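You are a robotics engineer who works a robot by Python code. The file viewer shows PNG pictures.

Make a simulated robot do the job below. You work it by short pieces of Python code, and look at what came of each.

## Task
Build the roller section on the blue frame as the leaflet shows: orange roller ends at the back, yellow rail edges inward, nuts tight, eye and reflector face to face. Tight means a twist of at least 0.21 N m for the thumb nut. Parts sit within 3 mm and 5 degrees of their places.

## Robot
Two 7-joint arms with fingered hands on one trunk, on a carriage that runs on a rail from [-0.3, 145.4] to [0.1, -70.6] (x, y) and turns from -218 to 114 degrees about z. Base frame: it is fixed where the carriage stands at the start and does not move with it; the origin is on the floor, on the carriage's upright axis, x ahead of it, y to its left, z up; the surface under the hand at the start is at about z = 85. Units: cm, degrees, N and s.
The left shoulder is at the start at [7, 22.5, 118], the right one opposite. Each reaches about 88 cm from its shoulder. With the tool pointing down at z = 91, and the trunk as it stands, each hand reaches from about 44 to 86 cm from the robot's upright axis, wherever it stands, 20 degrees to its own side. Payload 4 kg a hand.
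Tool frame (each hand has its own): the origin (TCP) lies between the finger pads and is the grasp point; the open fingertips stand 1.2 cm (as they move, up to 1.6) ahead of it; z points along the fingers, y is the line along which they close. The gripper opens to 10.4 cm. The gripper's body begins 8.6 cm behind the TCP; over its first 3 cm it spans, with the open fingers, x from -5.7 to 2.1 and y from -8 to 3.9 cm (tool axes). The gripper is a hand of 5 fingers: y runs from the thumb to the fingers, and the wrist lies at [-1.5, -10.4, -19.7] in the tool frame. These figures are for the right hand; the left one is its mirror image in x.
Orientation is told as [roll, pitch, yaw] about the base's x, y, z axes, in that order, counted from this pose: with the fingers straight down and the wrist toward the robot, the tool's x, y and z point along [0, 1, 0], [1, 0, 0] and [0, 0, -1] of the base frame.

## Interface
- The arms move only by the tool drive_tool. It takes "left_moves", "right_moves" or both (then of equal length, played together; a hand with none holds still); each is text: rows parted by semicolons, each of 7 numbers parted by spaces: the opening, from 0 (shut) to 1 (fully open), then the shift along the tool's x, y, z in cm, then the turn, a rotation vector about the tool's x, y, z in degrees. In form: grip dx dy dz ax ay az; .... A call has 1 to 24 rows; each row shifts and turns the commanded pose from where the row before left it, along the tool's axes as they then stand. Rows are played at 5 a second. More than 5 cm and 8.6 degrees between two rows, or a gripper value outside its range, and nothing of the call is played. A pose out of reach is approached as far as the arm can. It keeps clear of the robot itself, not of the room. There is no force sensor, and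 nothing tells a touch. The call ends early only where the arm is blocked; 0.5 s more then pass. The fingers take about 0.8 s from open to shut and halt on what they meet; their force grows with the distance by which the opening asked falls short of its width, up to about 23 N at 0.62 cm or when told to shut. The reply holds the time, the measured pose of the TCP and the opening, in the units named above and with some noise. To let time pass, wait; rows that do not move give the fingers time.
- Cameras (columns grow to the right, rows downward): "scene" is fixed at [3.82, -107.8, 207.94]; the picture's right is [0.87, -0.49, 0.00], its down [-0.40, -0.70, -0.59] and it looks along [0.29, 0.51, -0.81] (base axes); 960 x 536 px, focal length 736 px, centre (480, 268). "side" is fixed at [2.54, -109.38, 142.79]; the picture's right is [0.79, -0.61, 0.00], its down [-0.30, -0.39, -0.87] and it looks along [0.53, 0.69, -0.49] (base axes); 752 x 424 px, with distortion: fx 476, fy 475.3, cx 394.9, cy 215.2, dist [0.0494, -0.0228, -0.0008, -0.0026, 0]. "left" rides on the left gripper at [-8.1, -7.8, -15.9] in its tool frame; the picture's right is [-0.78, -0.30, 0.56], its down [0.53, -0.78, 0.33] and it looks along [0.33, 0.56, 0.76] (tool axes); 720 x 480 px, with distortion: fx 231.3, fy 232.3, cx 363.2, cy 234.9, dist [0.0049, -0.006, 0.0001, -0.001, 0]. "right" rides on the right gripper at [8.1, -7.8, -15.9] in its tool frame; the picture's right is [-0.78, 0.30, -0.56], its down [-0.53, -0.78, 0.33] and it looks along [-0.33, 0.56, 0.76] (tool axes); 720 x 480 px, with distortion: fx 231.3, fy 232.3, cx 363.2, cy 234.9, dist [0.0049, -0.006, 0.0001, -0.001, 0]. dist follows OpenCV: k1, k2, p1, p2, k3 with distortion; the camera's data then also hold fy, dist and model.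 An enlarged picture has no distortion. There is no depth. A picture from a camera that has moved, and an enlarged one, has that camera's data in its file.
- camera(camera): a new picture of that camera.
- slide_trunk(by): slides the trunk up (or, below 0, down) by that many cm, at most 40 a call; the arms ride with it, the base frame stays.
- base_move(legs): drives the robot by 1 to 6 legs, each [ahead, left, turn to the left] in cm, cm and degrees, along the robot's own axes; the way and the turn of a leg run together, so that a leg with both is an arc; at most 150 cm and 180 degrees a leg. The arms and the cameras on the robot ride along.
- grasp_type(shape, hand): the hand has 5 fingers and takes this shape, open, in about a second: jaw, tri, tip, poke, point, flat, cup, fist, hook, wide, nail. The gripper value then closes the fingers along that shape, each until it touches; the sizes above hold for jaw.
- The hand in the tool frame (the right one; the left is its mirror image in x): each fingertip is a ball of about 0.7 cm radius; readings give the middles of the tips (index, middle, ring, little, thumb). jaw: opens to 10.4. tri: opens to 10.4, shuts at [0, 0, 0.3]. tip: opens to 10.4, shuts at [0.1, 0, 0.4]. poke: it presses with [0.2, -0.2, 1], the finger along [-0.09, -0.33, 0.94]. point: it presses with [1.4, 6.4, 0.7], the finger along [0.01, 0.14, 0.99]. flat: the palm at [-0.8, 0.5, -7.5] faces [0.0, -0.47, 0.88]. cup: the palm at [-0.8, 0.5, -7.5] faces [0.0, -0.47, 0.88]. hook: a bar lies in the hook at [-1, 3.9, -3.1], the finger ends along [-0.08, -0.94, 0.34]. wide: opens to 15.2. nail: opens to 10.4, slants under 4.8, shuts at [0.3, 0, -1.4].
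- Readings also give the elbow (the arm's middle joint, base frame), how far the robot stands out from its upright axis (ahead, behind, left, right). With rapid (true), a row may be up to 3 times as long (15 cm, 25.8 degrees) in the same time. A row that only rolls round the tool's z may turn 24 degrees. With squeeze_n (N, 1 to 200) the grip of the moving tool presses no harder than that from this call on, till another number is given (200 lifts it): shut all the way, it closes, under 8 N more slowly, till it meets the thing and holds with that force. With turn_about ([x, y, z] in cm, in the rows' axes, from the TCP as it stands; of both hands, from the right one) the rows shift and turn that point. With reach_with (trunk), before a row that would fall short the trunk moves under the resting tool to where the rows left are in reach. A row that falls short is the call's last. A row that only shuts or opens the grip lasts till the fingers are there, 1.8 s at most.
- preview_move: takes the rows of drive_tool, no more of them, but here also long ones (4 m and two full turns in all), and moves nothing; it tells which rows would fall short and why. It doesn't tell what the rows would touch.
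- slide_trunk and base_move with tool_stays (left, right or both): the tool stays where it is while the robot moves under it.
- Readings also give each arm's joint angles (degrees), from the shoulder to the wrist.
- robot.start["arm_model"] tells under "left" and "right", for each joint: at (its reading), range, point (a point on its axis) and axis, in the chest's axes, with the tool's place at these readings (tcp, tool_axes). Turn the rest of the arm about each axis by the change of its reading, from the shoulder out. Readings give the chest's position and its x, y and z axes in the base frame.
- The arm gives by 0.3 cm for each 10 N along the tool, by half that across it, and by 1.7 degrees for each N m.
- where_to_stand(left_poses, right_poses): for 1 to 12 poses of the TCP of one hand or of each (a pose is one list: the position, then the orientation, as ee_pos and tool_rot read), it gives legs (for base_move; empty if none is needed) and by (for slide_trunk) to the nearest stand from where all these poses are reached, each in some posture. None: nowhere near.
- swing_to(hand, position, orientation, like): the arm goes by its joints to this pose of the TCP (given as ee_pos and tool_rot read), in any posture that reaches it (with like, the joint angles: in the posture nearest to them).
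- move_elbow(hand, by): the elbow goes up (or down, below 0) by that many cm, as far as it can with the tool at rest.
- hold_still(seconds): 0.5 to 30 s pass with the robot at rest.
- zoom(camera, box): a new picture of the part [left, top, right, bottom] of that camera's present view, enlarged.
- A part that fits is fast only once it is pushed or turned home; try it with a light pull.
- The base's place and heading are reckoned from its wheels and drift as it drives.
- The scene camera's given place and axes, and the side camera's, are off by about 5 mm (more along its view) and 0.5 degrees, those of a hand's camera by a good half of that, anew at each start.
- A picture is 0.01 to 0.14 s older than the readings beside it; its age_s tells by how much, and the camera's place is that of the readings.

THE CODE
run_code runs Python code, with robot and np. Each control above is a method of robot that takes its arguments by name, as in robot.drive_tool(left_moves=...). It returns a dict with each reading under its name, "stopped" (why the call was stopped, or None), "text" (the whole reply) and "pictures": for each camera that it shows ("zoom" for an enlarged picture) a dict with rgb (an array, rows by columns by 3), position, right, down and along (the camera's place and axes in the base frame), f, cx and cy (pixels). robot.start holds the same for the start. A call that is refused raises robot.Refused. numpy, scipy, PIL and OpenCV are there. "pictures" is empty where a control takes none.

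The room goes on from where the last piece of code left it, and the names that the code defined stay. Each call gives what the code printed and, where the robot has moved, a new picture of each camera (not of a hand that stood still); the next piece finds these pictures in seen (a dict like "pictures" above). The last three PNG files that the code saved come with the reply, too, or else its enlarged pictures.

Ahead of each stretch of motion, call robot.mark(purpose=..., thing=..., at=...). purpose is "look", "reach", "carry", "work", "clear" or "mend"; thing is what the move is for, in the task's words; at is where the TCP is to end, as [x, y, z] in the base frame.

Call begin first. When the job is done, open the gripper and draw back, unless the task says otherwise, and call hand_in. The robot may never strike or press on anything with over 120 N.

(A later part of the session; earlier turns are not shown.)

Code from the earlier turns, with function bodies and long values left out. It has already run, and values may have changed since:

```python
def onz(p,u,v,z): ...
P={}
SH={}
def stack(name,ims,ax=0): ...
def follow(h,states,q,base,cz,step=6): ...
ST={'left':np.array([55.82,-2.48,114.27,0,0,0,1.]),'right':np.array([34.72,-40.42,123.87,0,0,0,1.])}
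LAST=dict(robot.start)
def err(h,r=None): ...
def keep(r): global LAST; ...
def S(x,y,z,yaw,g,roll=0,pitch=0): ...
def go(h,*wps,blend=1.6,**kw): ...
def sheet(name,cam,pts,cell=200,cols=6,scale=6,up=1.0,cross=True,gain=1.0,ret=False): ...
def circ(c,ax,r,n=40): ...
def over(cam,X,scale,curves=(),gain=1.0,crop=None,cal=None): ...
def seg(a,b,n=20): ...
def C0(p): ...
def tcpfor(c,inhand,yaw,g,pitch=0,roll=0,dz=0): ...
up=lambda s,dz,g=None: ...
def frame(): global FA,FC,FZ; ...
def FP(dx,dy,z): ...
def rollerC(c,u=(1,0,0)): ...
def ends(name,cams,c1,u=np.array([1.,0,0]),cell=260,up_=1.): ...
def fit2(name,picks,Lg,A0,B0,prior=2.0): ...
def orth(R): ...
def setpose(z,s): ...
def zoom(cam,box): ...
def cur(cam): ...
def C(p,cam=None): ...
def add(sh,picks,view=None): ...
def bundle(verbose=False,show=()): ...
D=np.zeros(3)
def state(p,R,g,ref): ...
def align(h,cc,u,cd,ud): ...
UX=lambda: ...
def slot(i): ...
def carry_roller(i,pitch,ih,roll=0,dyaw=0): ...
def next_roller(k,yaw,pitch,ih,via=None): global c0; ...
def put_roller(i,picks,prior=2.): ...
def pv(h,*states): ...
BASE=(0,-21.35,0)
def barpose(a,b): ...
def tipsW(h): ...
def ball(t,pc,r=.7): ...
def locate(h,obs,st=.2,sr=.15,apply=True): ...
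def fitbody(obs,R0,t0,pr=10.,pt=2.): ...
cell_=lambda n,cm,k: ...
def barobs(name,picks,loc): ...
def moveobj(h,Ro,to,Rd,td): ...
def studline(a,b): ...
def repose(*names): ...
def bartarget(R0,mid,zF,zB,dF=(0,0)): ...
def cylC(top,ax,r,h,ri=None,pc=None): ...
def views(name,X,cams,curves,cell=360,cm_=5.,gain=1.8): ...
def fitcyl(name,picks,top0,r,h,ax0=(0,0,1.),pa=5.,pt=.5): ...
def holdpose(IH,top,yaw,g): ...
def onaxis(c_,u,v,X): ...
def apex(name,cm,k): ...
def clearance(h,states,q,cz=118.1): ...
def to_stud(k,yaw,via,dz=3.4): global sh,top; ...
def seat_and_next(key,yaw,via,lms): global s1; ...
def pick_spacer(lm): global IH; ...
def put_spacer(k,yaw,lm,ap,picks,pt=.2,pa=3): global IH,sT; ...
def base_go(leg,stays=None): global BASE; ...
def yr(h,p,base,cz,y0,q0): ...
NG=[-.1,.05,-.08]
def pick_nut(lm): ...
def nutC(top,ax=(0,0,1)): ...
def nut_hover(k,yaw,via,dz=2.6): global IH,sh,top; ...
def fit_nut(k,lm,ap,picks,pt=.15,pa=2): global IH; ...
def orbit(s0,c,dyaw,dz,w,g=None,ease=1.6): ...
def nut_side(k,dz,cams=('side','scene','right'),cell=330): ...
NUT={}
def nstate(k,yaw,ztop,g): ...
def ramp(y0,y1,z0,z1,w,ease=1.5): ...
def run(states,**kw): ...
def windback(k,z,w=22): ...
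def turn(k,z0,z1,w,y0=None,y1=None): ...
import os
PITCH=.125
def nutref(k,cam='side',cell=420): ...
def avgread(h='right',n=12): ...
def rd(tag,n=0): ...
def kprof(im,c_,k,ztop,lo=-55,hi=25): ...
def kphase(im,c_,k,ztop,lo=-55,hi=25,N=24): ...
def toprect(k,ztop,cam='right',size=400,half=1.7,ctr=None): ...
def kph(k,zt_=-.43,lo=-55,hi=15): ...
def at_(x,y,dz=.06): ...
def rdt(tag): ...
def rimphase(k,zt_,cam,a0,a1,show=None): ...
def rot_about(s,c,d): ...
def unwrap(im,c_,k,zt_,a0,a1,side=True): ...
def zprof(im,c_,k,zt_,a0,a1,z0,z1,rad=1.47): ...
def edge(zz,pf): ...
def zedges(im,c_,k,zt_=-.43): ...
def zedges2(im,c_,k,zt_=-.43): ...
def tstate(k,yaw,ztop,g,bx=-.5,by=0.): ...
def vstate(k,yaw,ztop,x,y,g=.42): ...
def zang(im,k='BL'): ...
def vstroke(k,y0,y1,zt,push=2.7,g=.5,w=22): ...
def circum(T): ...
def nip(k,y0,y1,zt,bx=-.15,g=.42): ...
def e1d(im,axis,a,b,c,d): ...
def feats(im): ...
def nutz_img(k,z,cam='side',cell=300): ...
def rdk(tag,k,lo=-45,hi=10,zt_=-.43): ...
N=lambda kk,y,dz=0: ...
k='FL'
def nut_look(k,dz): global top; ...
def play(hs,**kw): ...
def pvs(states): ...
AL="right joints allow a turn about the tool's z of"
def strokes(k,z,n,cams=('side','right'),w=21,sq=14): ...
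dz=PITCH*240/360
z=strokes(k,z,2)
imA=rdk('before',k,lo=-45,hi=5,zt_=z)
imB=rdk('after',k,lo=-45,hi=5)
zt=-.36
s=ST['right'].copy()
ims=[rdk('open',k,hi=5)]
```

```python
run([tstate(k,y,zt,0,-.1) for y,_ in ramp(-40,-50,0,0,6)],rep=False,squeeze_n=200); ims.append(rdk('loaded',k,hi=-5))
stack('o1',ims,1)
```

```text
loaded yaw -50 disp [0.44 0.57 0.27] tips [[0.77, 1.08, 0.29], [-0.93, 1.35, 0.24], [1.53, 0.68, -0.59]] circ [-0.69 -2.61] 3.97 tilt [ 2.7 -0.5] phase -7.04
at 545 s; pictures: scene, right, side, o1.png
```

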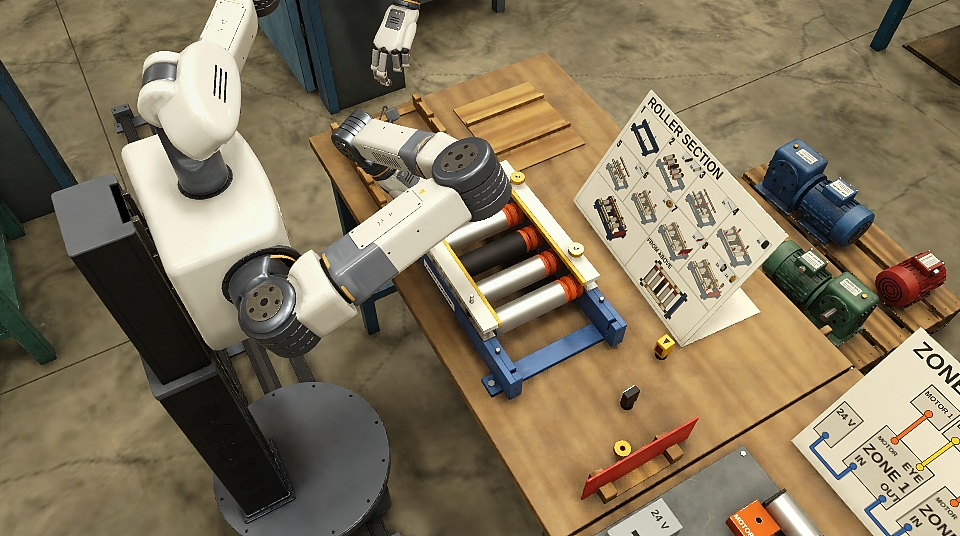

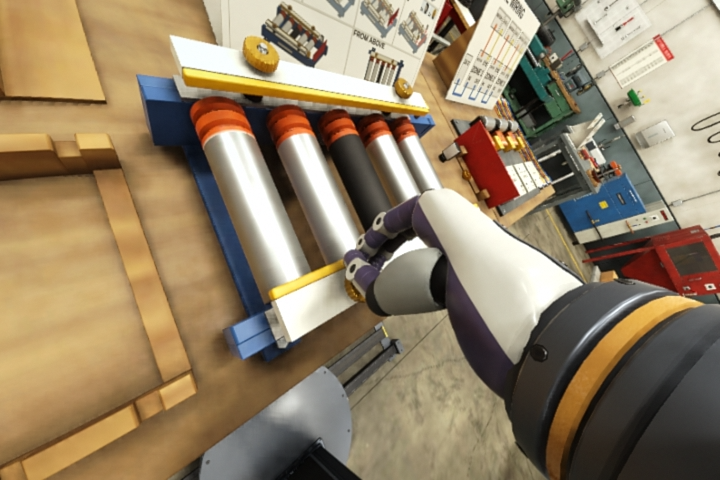

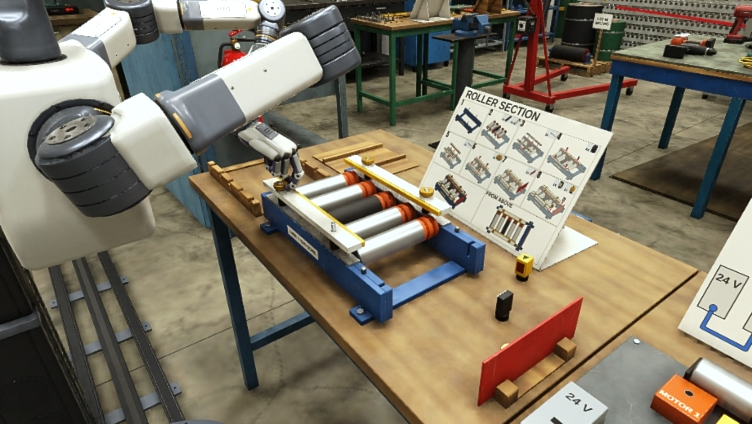

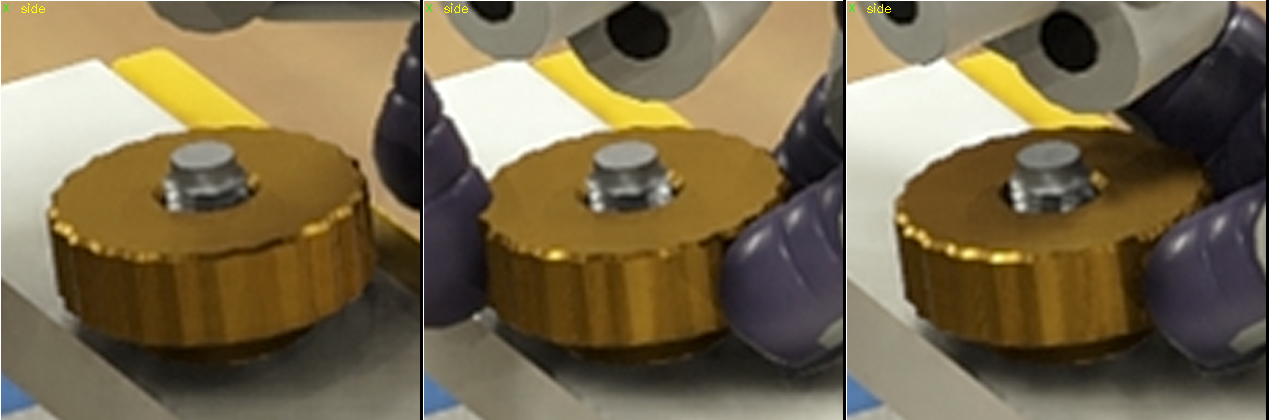

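```python
s=ST['right'].copy(); ims_FL=list(ims)
sB=tstate('BL',-17,-.42,.42,-.1)
robot.mark(purpose='mend',thing='thumb nut',at=list(sB[:3]))
go('right',(up(s,1.6,.42),.9),(S(41.5,-20.2,102.3,-47,.42),2),S(58,-20.2,102.5,-22,.42),(up(sB,3.2),3),(up(sB,2.2),1),tips=True)
im=nutref('FL'); print('FL phase',kphase(im,dict(SH['gside']['cells']['X']),'FL',-.43,-45,5)[1],kphase(ims_FL[0],dict(SH['gside']['cells']['X']),'FL',-.43,-45,5)[1]); stack('o1',[ims_FL[0],im],1)
sheet('v','right',['sBL','sBR','sFL','sFR','pB','pF'],cols=6,cell=220,up=.9)
```

```text
right [62.37, -20.08, 100.04] [-0.2, 0.3, -17.1] err [-0.15  0.11 -0.25] [-0.1  0.3 -0.1] gap 4.32 q [ 107    8 -111   84   71  -76   97] t 547.9 cz 118.71
   tips [[0.78, 2.87, 0.31], [-0.96, 2.91, 0.4], [-2.48, -0.73, -5.5], [-3.69, -0.81, -6.24], [-0.01, -2.91, 0.28]]
FL phase -7.04 2.91
at 548 s; pictures: scene, right, side, o1.png, v.png
```

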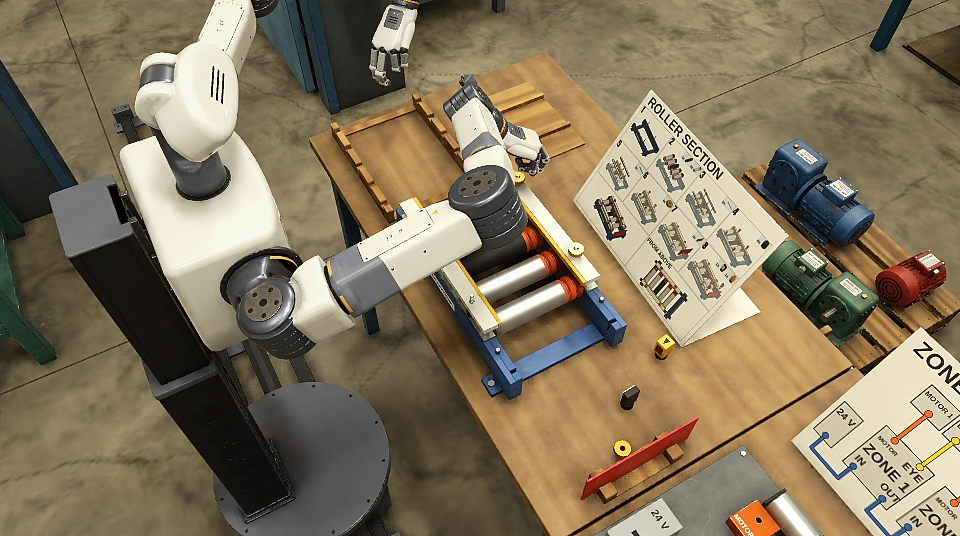

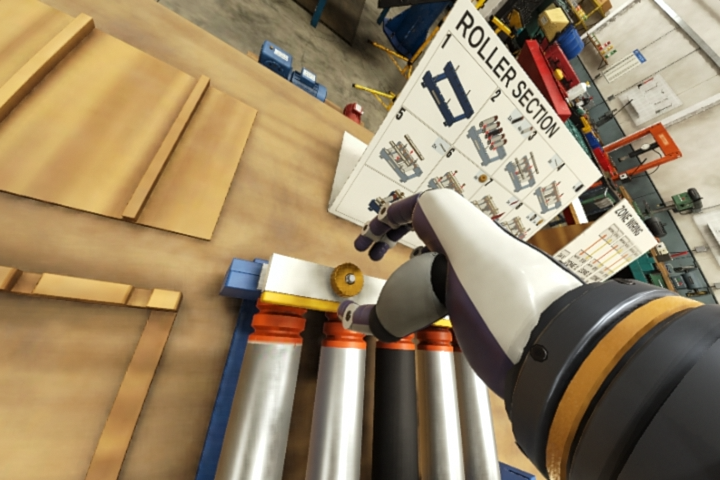

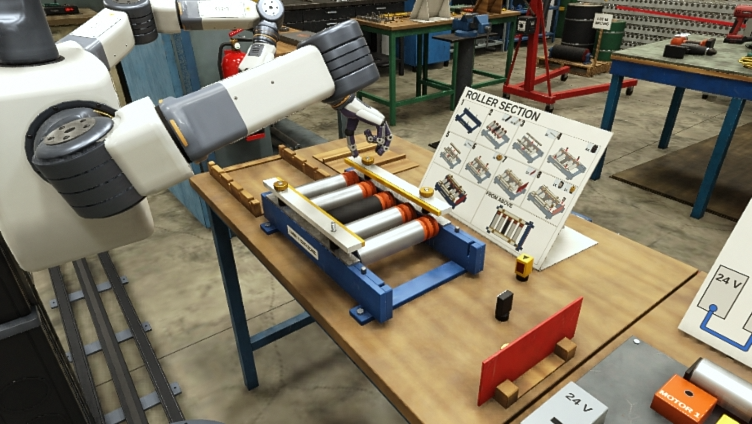

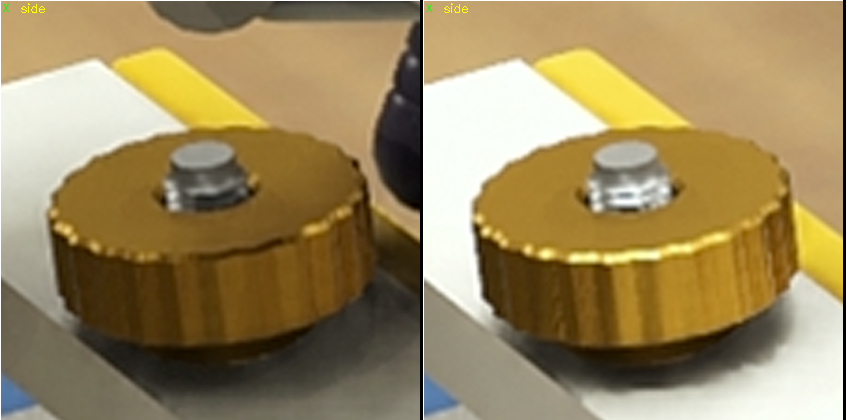

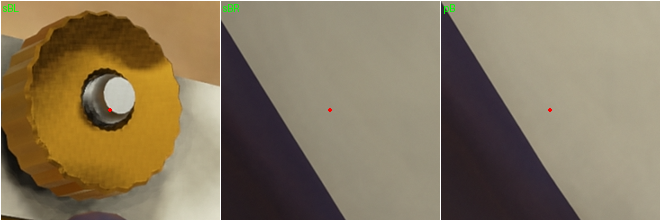

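```python
k='BL'; NUT[k].update(ohi=[0,0,0],olo=[0,0,0])
ST['right'][:3]+=err('right')[0]
locate('right',[('v',dict(sBL=(119,95)))],st=.08,sr=.1)
zt=-.48; sB=tstate(k,-17,zt,.42,-.15)
go('right',(up(sB,1.2),.9),(sB,.8),rep=False); ims=[rdk('open',k,lo=-50,hi=0)]
dzc=-.0
run([tstate(k,-17,zt,0,-.15)]+[tstate(k,y,zt,0,-.15) for y,_ in ramp(-17,-50,0,0,6)],rep=False,squeeze_n=200); ims.append(rdk('loaded',k,lo=-50,hi=0))
stack('o1',ims,1)
```

```text
locate right [-0.06 -0.07  0.03 -0.    0.   -0.  ] res [1. 1.]
open yaw -17 disp [-0.02  0.08  0.03] tips [[0.78, 2.87, 0.31], [-0.96, 2.91, 0.4], [-0.01, -2.91, 0.28]] circ [-0.16  0.05] 2.97 tilt [0. 0.] phase -2.87
loaded yaw -50 disp [0.04 0.01 0.04] tips [[0.94, 1.48, 0.4], [-0.87, 1.7, 0.35], [-0.28, -2.05, 0.39]] circ [-0.17 -0.11] 1.94 tilt [0.3 0.6] phase -0.57
at 552 s; pictures: scene, right, side, o1.png
```

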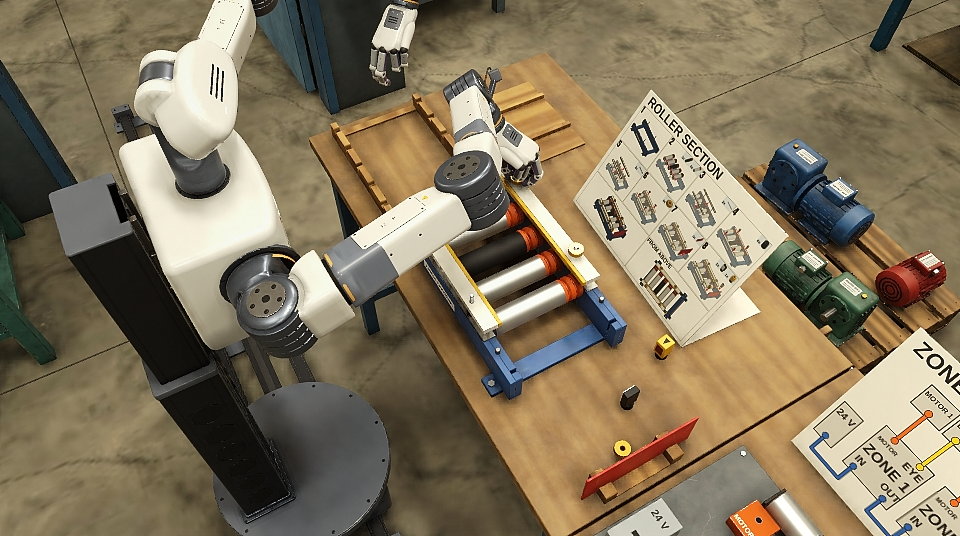

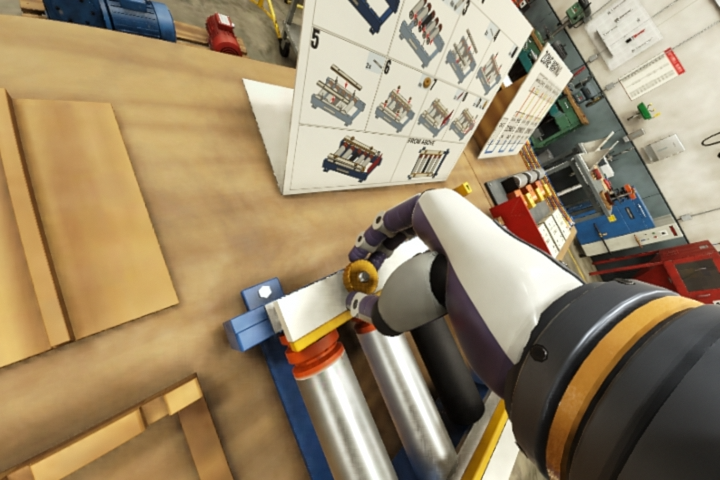

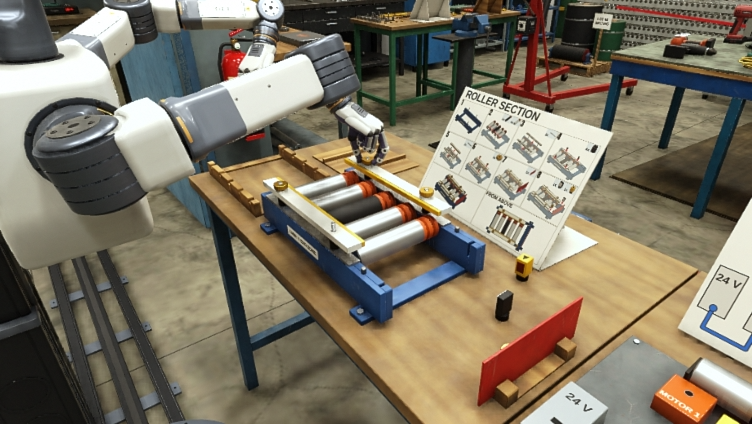

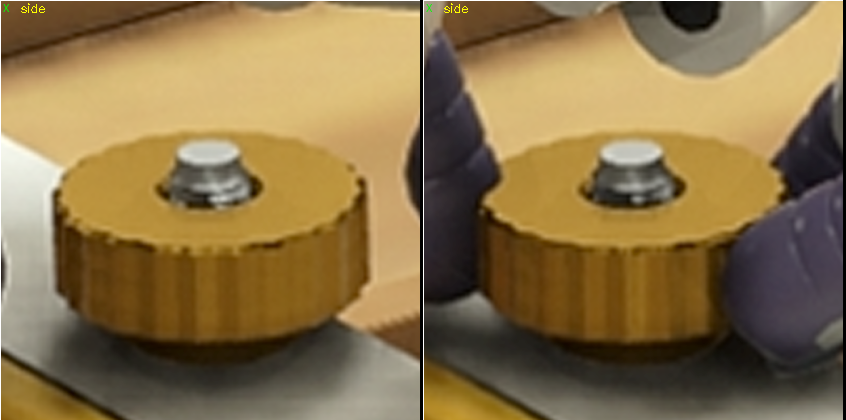

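```python
robot.mark(purpose='work',thing='thumb nut',at=list(tstate(k,-61,zt,0,-.15)[:3]))
run([tstate(k,y,zt,0,-.15) for y,_ in ramp(-50,-61,0,0,6)],rep=False,squeeze_n=200); ims.append(rdk('loaded',k,lo=-50,hi=-5))
print(zang(ims[0]),zang(ims[1]),zang(ims[2]))
stack('o1',ims,1)
```

```text
loaded yaw -61 disp [0.52 0.65 0.21] tips [[0.84, 0.79, 0.19], [-0.88, 1.23, 0.28], [1.39, 0.06, -0.26]] circ [-0.48 -0.77] 2.04 tilt [ 2.2 -0.2] phase -0.95
(array([ 8., -2., 17., 16., 24.]), array([10.,  3., 17.,  3., 17., 24.]), np.float64(-2.87)) (array([5., 8., 2., 8., 0.]), array([11., -4.,  2.,  1.,  8.,  0.]), np.float64(-0.57)) (array([ 5.,  9., -2., -9., 64.]), array([  13.,   -5., -168.,    3.,   -4.,   64.]), np.float64(-0.89))
at 553 s; pictures: scene, right, side, o1.png
```

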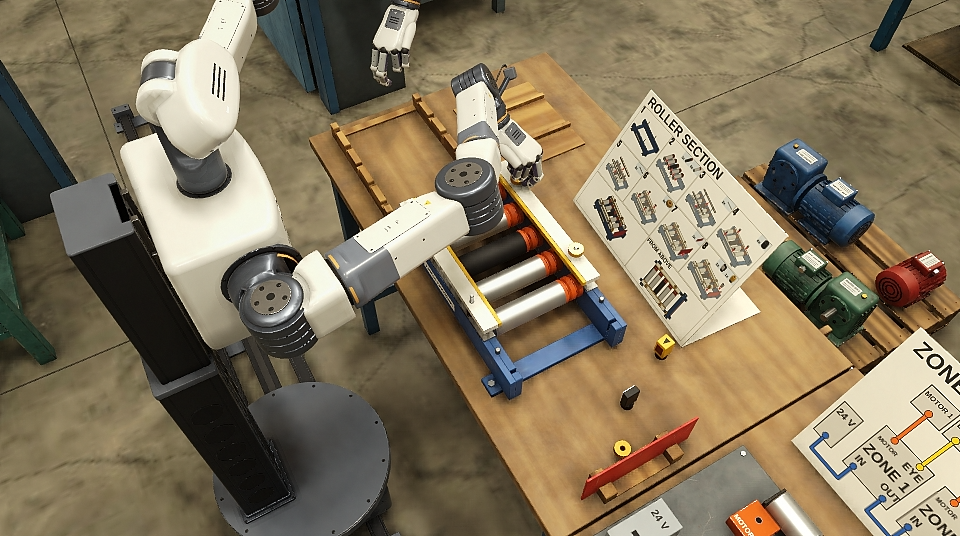

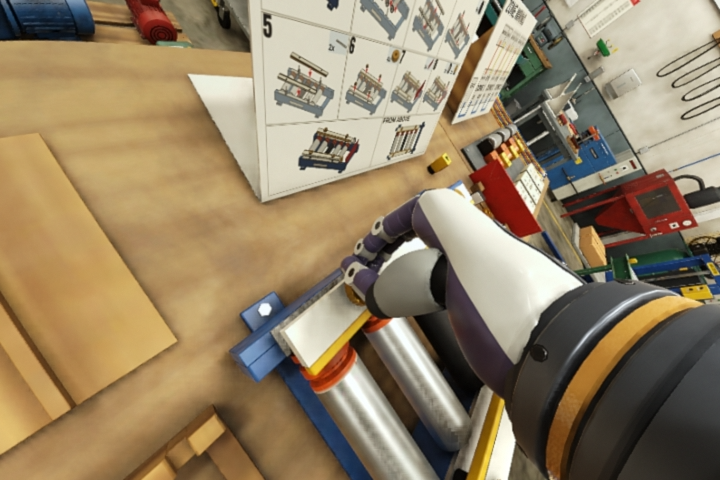

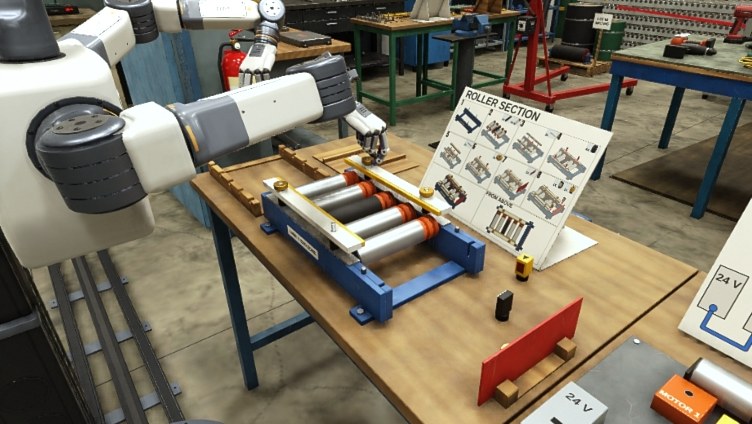

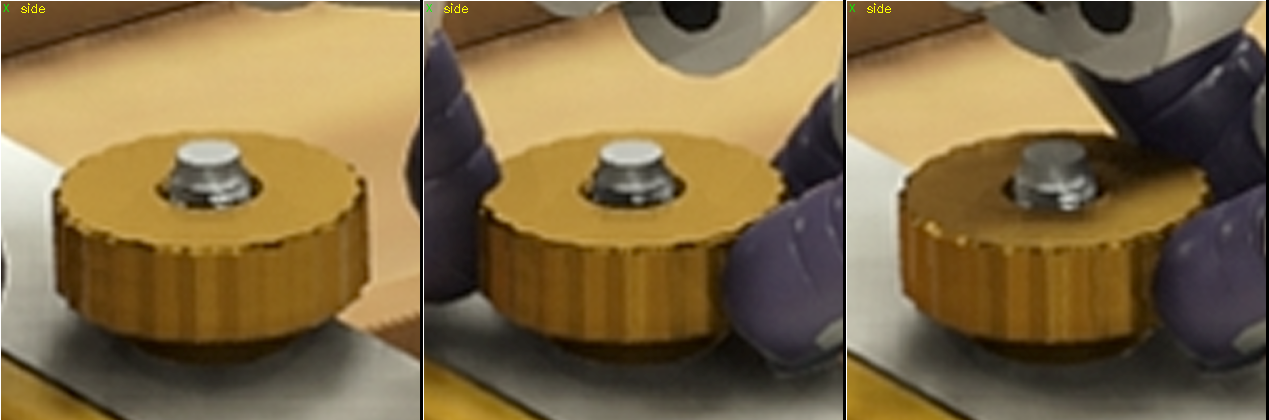

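```python
s=ST['right'].copy(); zt=-.44
run([up(s,.6,.42),up(s,.9,.42)]+[tstate(k,y,zz,.42,-.1) for y,zz in ramp(-61,-15,zt+.9,zt,16)],rep=False); ims=[rdk('open',k,lo=-50,hi=0)]; print(zang(ims[0]))
run([tstate(k,-15,zt,0,-.1)]+[tstate(k,y,zt,0,-.1) for y,_ in ramp(-15,-43,0,0,6)],rep=False,squeeze_n=200); ims.append(rdk('loaded',k,lo=-50,hi=0)); print(zang(ims[1]))
stack('o1',ims,1)
```

```text
refused: row 4 steps farther than a row can; nothing moved
open yaw -15 disp [0.02 0.07 0.11] tips [[0.85, 2.87, 0.39], [-0.9, 2.95, 0.32], [-0.01, -2.96, 0.3]] circ [-0.16  0.04] 3.0 tilt [-0.4 -0.2] phase -0.47
(array([-1., -2.,  3.,  6., -1.]), array([ 3., -9.,  1.,  4.,  4., -1.]), np.float64(-0.47))
loaded yaw -43 disp [-0.02 -0.    0.15] tips [[1.0, 1.58, 0.42], [-0.78, 1.72, 0.42], [-0.39, -2.01, 0.27]] circ [-0.03 -0.09] 1.96 tilt [ 0.3 -0.1] phase -1.34
(array([ 3.,  9.,  7.,  8., -1.]), array([ 7., -4.,  6.,  1.,  6., -1.]), np.float64(-1.34))
at 558 s; pictures: scene, right, side, o1.png
```

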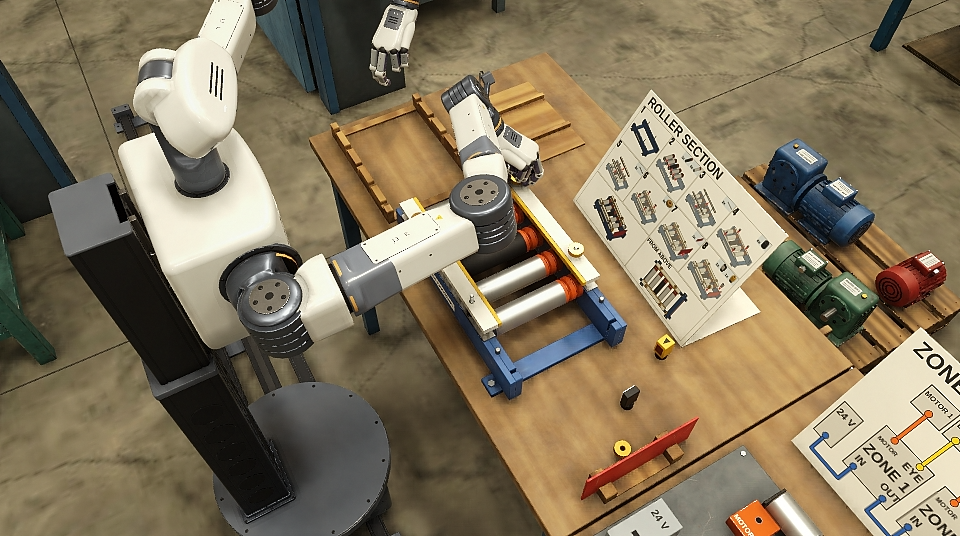

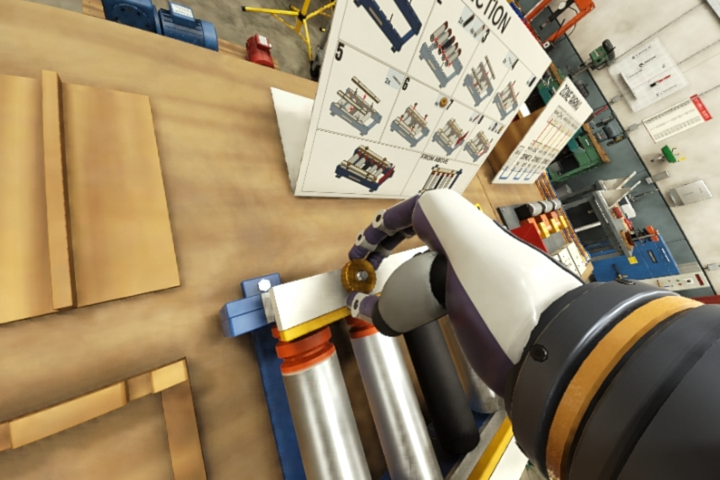

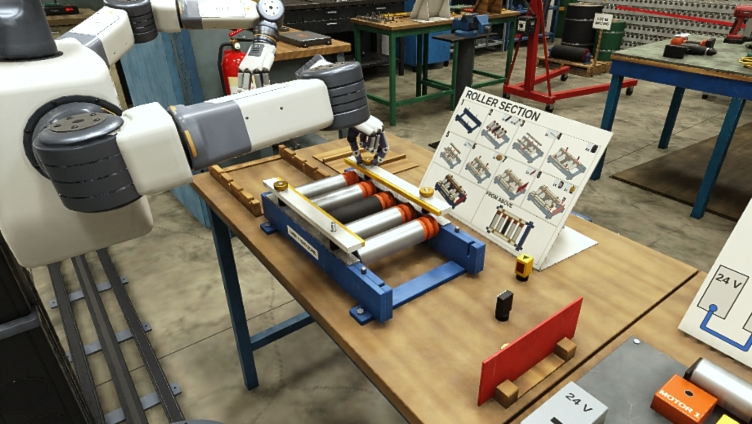

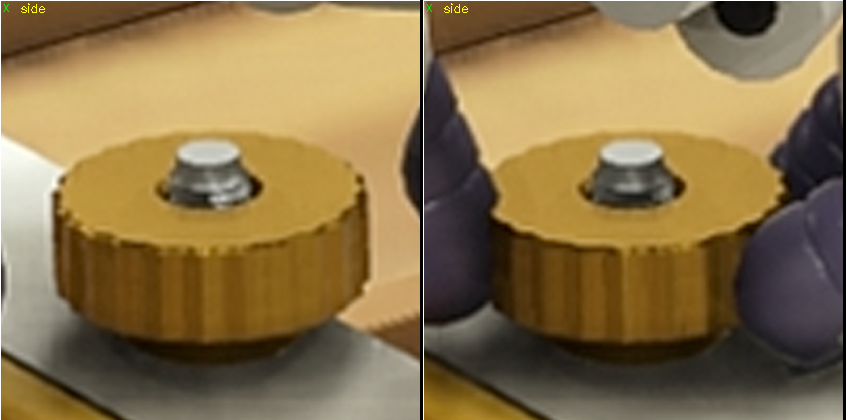

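```python
run([tstate(k,y,zt,0,-.1) for y,_ in ramp(-43,-56,0,0,6)],rep=False,squeeze_n=200); ims.append(rdk('loaded',k,lo=-50,hi=-5)); print(zang(ims[-1]))
stack('o1',ims,1)
```

```text
loaded yaw -56 disp [0.27 0.57 0.28] tips [[0.7, 1.12, 0.29], [-1.03, 1.32, 0.16], [1.61, 0.09, -0.47]] circ [-0.39 -0.76] 2.18 tilt [2.  0.1] phase 3.85
(array([   3.,    7.,   -1., -290.,    6.]), array([ 15.,  -6., -76.,  -4., -13.,   6.]), np.float64(3.87))
at 560 s; pictures: scene, right, side, o1.png
```

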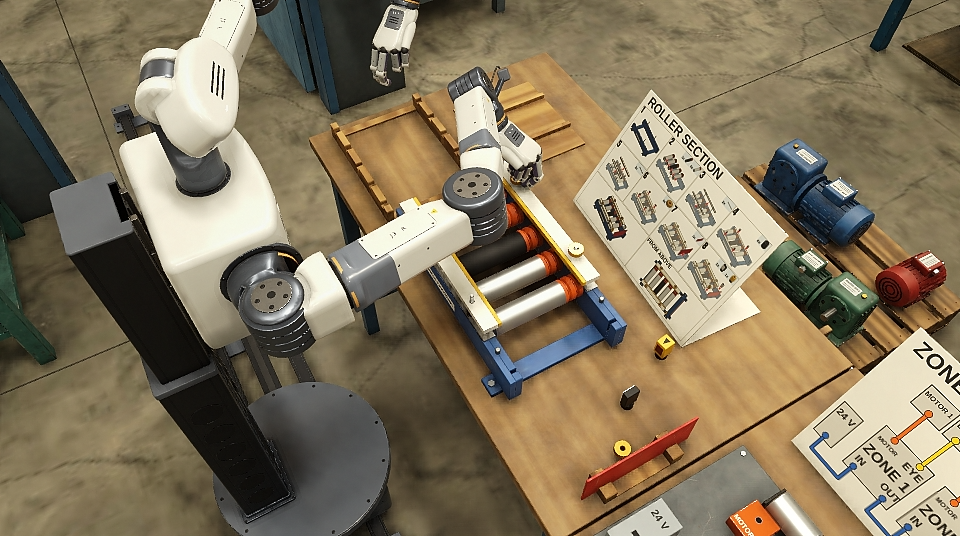

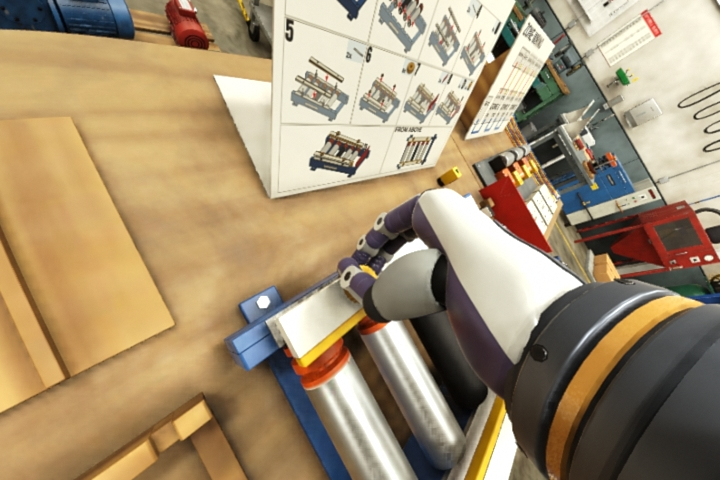

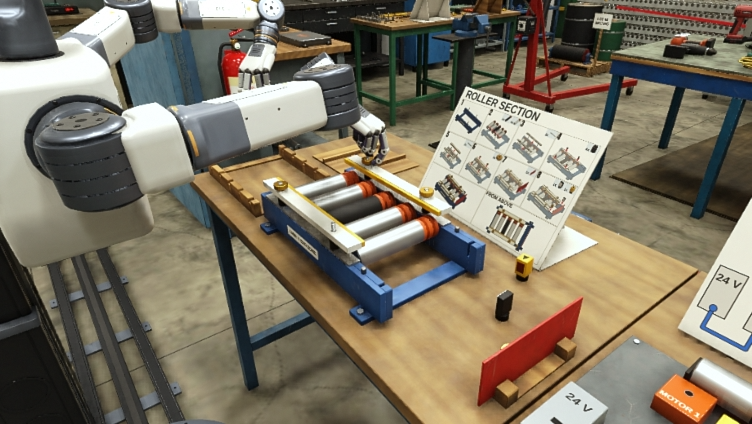

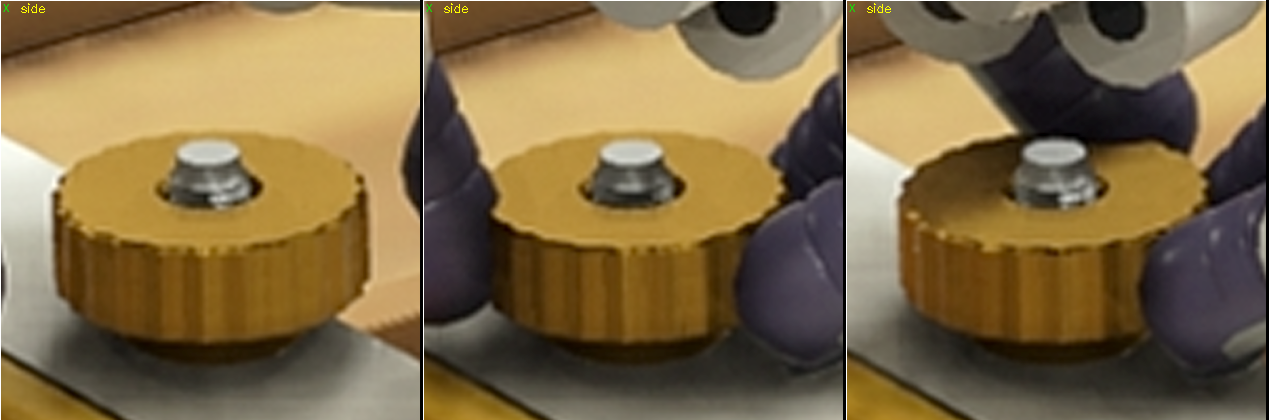

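```python
s=ST['right'].copy()
robot.mark(purpose='clear',thing='thumb nut',at=list(up(s,3)[:3]))
run([up(s,.6,.42),up(s,1.6,.42),up(s,3,.42)],rep=False); im=rdk('free',k,lo=-50,hi=0); print(zang(im))
for f in ['o1.png']:
    if os.path.exists(f): os.remove(f)
views('g',P['n4']+[0,-1.5,0],['scene','side'],[circ(P['n4'],[0,0,1],1.5,40)],cell=600,cm_=22,gain=1.2)
q0=LAST['right_joint angles']
s1=tcpfor(P['n4'],NG,180,.41)
clearance('right',[ST['right'],S(57,-45,104,50,.41),S(51,-72,102,160,.41),s1,up(s1,16),N('FR',230,4),N('FR',200),N('FR',150),N('FR',100),N('FR',70),N('FR',50),N('FR',30),N('FR',0)],q0,119)
print(pv('right',S(57,-45,104,50,.41),S(51,-72,102,160,.41),s1,up(s1,16),N('FR',230,4),N('FR',140),N('FR',50)))
```

```text
free yaw -56 disp [-0.    0.25  0.03] tips [[0.91, 2.86, 0.42], [-0.88, 2.93, 0.33], [-0.05, -3.11, 0.35]] circ [-0.1  -0.04] 3.07 tilt [0. 0.] phase 4.1
(array([-3., -9.,  7., -1.,  3.]), array([  4., -10.,   3., -28.,  -1.,   3.]), np.float64(4.1))
[ 57. -45. 104.  50.] 0.0 [ 92  60 -85  99 100 -61 -13] elbow [ 26. -72. 120.] wrist [ 51. -54. 124.]
[ 51. -72. 102. 160.] 0.5 [ 115   45 -144   48  134 -112 -169] elbow [ 30. -67. 128.] wrist [ 61. -74. 122.]
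[ 51. -76.  86. 180.] 4.4 [  74   55  -84   58   85 -112 -169] elbow [ 27. -71. 113.] wrist [ 59. -71. 107.]
[ 51. -76. 102. 180.] 4.6 [ 115   55 -128   64  109 -112 -169] elbow [ 26. -71. 127.] wrist [ 58. -71. 123.]
[ 40. -42. 102. 230.] 3.5 [ 114   35 -113  112  119 -110 -158] elbow [ 33. -62. 130.] wrist [ 45. -33. 122.]
[ 40. -42.  98. 200.] 0.0 [ 105   39 -110  106  124 -104 -136] elbow [ 34. -64. 125.] wrist [ 49. -37. 119.]
[ 40. -42.  98. 150.] 0.0 [ 96  53 -99 106 129 -90 -99] elbow [ 29. -70. 121.] wrist [ 50. -46. 118.]
[ 40. -42.  98. 100.] 0.0 [ 87  69 -88 119 119 -67 -56] elbow [ 21. -75. 118.] wrist [ 43. -52. 118.]
[ 40. -42.  98.  70.] 0.0 [ 83  77 -84 130 101 -55 -21] elbow [ 16. -77. 118.] wrist [ 37. -52. 118.]
[ 40. -42.  98.  50.] 0.0 [ 82  79 -83 137  82 -54  10] elbow [ 15. -77. 118.] wrist [ 34. -51. 118.]
[ 40. -42.  98.  30.] 0.6 [ 78  76 -78 141  67 -62  39] elbow [ 17. -76. 117.] wrist [ 32. -48. 119.]
[ 40. -42.  98.   0.] 2.4 [ 81  64 -80 141  58 -86  76] elbow [ 23. -74. 117.] wrist [ 33. -43. 119.]
per 3: right hand would fall short: row 8, 9, 10, 11, 12, 13 (row 8: joint 6, 7 at its end (1 is at the shoulder); short by 5.2 cm and 6.0 degrees; another posture of the arm reaches the last pose; with reach_with the robot looks for a place from which the rows are in reach)
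at 561 s; pictures: scene, right, side, g.png
```

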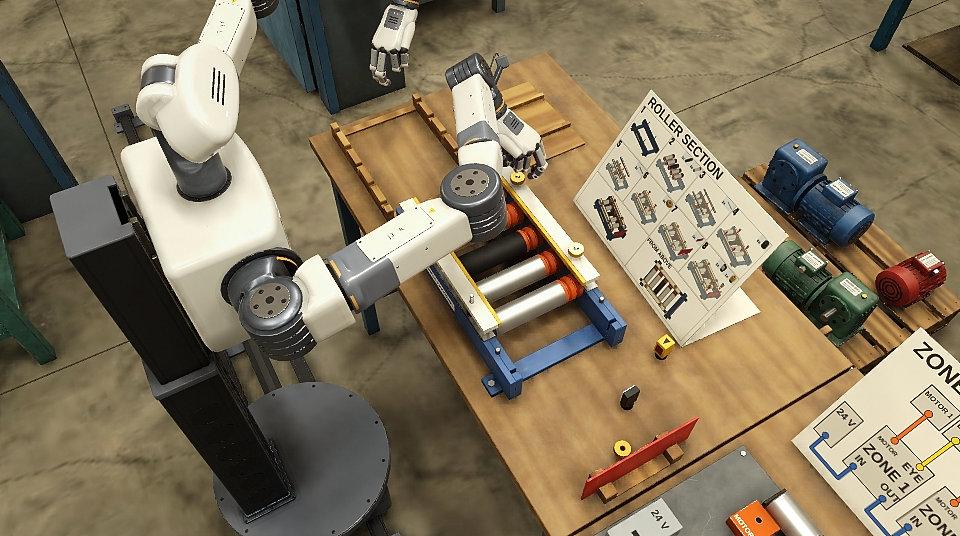

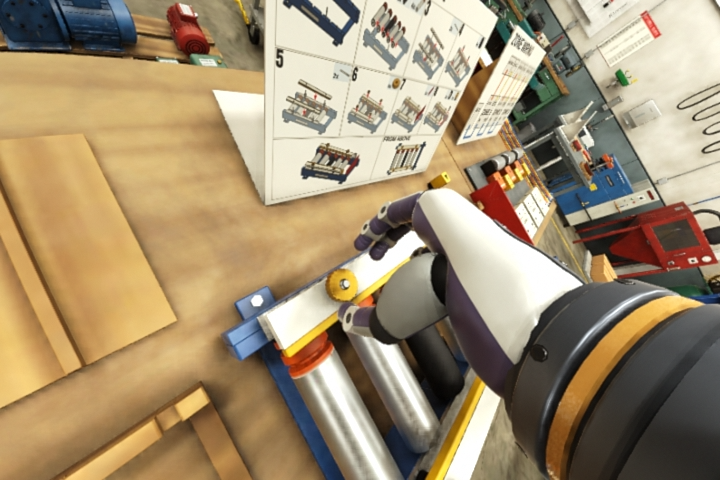

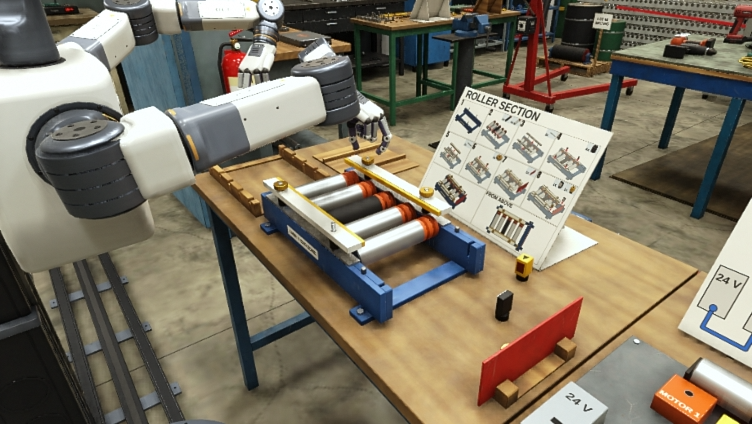

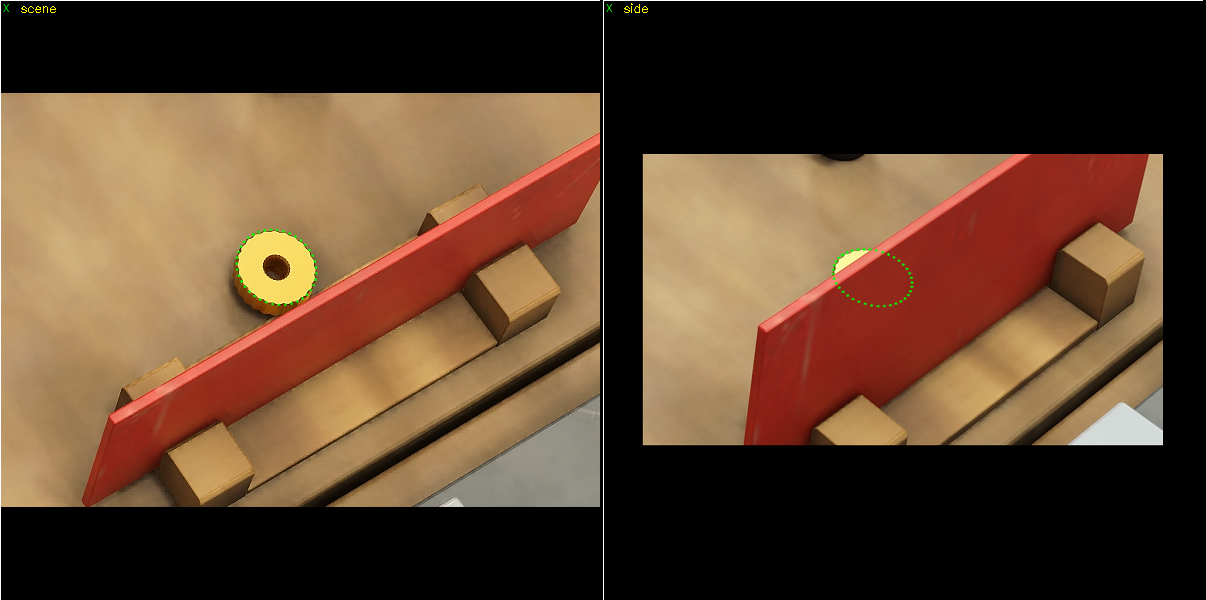

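```python
cS=C(SH['gscene']['cells']['X'])
print(BASE,D)
for nm,(u,v,zz_) in dict(edge1=(335,270,85.7),edge2=(410,239,85.7),edge3=(240,331,85.7),blkL=(176,358,88.2),blkL2=(122,390,88.2),blkR=(427,213,88.2),blkR2=(480,185,88.2),nblk=(223,422,88.2),nblk2=(160,457,88.2),nblk3=(250,470,88.2),nbase=(248,495,85.7),nbase2=(498,345,85.7)).items(): print(nm,np.round(onz(cS,u,v,zz_),2))
def reach(by,hd,states,q=None,cz=119):
    b=np.array([BASE[0],by,hd]); q=np.array(q0 if q is None else q,float); o=follow('right',[s[:6] for s in states],q,b,cz); return o
for hd in (0,-15,15):
  for by in (-35,-45,-55,-65):
    st0=S(62.4,by+1,101,-56,.4)
    o=reach(by,hd,[st0,S(55,by-8,104,60,.4),tcpfor(P['n4']+[0,0,14],NG,150,.4),tcpfor(P['n4']+[0,0,10],NG,170,.4),tcpfor(P['n4'],NG,170,.4),tcpfor(P['n4'],NG,180,.4)])
    print(hd,by,[x[0] for x in o],o[-2][1])
```

```text
(np.float64(-0.44), np.float64(-21.56), np.float64(0.3)) [0. 0. 0.]
edge1 [ 53.09 -76.84  85.7 ]
edge2 [ 56.35 -77.23  85.7 ]
edge3 [ 48.52 -77.05  85.7 ]
blkL [ 44.95 -77.39  88.2 ]
blkL2 [ 42.53 -77.42  88.2 ]
blkR [ 56.47 -77.35  88.2 ]
blkR2 [ 58.92 -77.43  88.2 ]
nblk [ 45.05 -80.21  88.2 ]
nblk2 [ 42.31 -80.15  88.2 ]
nblk3 [ 44.86 -82.13  88.2 ]
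nbase [ 45.11 -82.31  85.7 ]
nbase2 [ 56.65 -82.24  85.7 ]
0 -35 [np.float64(0.0), np.float64(0.0), np.float64(0.0), np.float64(0.0), np.float64(0.0)] [  86.   46. -109.   59.  112. -105. -159.]
0 -45 [np.float64(0.0), np.float64(0.0), np.float64(0.0), np.float64(0.0), np.float64(0.0)] [  83.   41. -101.   68.  113. -103. -144.]
0 -55 [np.float64(0.0), np.float64(0.0), np.float64(0.0), np.float64(0.0), np.float64(0.0)] [  80.   32.  -95.   70.  113. -102. -132.]
0 -65 [np.float64(0.0), np.float64(0.0), np.float64(0.0), np.float64(0.0), np.float64(0.0)] [  78.   21.  -92.   66.  113. -101. -124.]
-15 -35 [np.float64(1.3), np.float64(0.0), np.float64(0.0), np.float64(0.2), np.float64(1.3)] [  82.   16. -101.   32.  104. -112. -169.]
-15 -45 [np.float64(1.3), np.float64(0.0), np.float64(0.0), np.float64(0.0), np.float64(0.0)] [  84.   13. -106.   44.  114. -107. -154.]
-15 -55 [np.float64(1.3), np.float64(0.0), np.float64(0.0), np.float64(0.0), np.float64(0.0)] [  82.    5. -101.   46.  114. -106. -143.]
-15 -65 [np.float64(1.3), np.float64(0.0), np.float64(0.0), np.float64(0.0), np.float64(0.0)] [  79.   -7.  -96.   39.  112. -106. -137.]
15 -35 [np.float64(0.0), np.float64(0.0), np.float64(0.0), np.float64(0.0), np.float64(0.0)] [  91.   71. -115.   74.  113. -101. -156.]
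15 -45 [np.float64(0.0), np.float64(0.0), np.float64(0.0), np.float64(0.0), np.float64(0.0)] [  80.   67.  -98.   83.  112. -101. -140.]
15 -55 [np.float64(0.0), np.float64(0.0), np.float64(0.0), np.float64(0.0), np.float64(0.0)] [  75.   58.  -90.   86.  112.  -99. -127.]
15 -65 [np.float64(0.0), np.float64(0.0), np.float64(0.0), np.float64(0.0), np.float64(0.0)] [  75.   45.  -89.   84.  113.  -96. -117.]
at 561 s; pictures: none, as the robot has not moved
```

```python
s1=tcpfor(P['n4'],NG,169,.41)
robot.mark(purpose='reach',thing='thumb nut',at=list(s1[:3]))
base_go([0,-23.5,0])
print(LAST['chest position'],err('right'))
q0=LAST['right_joint angles']
ways=[S(60,-52,104,0,.41),S(54,-68,104,110,.41),up(s1,13),up(s1,2.6)]
clearance('right',[ST['right']]+ways+[s1,up(s1,14),S(44,-56,103.5,180,0),N('FR',185,3),N('FR',185),N('FR',90),N('FR',0),N('FR',-40)],q0,119)
print(pv('right',*ways))
```

```text
base [ -0.44 -21.55   0.2 ] [  0.16 -44.98   0.2 ] None
left [  49.95   13.1   107.      0.      0.   -142.8     0.47] -> [  49.91  -10.51  106.99    0.1    -0.3  -142.7     0.47] [ 113   51 -113   72  -43  109   61]
right [ 62.47 -20.13 101.07   0.     0.   -56.     0.42] -> [ 62.66 -43.62 101.1    0.     0.2  -56.     0.42] [  97   -2  -96   65   67 -106  118]
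[0.14, -45.15, 118.55] (array([0.   , 0.   , 0.033]), array([ 0.166,  0.112, -0.   ]))
[ 60. -52. 104.   0.] 0.0 [103  31 -98 102  65 -75  76] elbow [ 37. -83. 126.] wrist [ 49. -54. 124.]
[ 54. -68. 104. 110.] 0.0 [ 84  49 -72  81 120 -93 -74] elbow [ 31. -92. 117.] wrist [ 59. -77. 124.]
[ 51. -76.  99. 169.] 0.0 [  99   45 -104   75  123 -112 -137] elbow [ 32. -90. 122.] wrist [ 61. -76. 120.]
[ 51. -76.  89. 169.] 0.0 [  87   43 -104   71  116 -103 -141] elbow [ 33. -89. 117.] wrist [ 62. -76. 108.]
[ 51. -76.  86. 169.] 0.0 [  84   42 -103   70  115 -102 -143] elbow [ 34. -89. 116.] wrist [ 61. -76. 106.]
[ 51. -76. 100. 169.] 0.0 [ 101   45 -107   74  124 -112 -137] elbow [ 32. -90. 123.] wrist [ 62. -77. 120.]
[ 44. -56. 104. 180.] 0.0 [ 101   28  -98   91  133 -104 -115] elbow [ 38. -82. 125.] wrist [ 54. -54. 123.]
[ 40. -42. 101. 185.] 0.0 [  96    8  -94   86  131  -99 -106] elbow [ 41. -70. 122.] wrist [ 50. -39. 121.]
[ 40. -42.  98. 185.] 0.0 [  93    8  -95   86  128  -97 -106] elbow [ 41. -70. 121.] wrist [ 50. -39. 118.]
[ 40. -42.  98.  90.] 0.0 [ 86  33 -88 119  90 -55  -5] elbow [ 37. -84. 117.] wrist [ 41. -52. 118.]
[ 40. -42.  98.   0.] 0.0 [  93   13  -94  128   57 -101  113] elbow [ 41. -73. 121.] wrist [ 29. -43. 118.]
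[ 40. -42.  98. -40.] 0.0 [ 107   -1 -104  114   83 -103  152] elbow [ 40. -65. 128.] wrist [ 31. -36. 118.]
per 6: every row is in reach
at 563 s; pictures: scene, right, left, side
```

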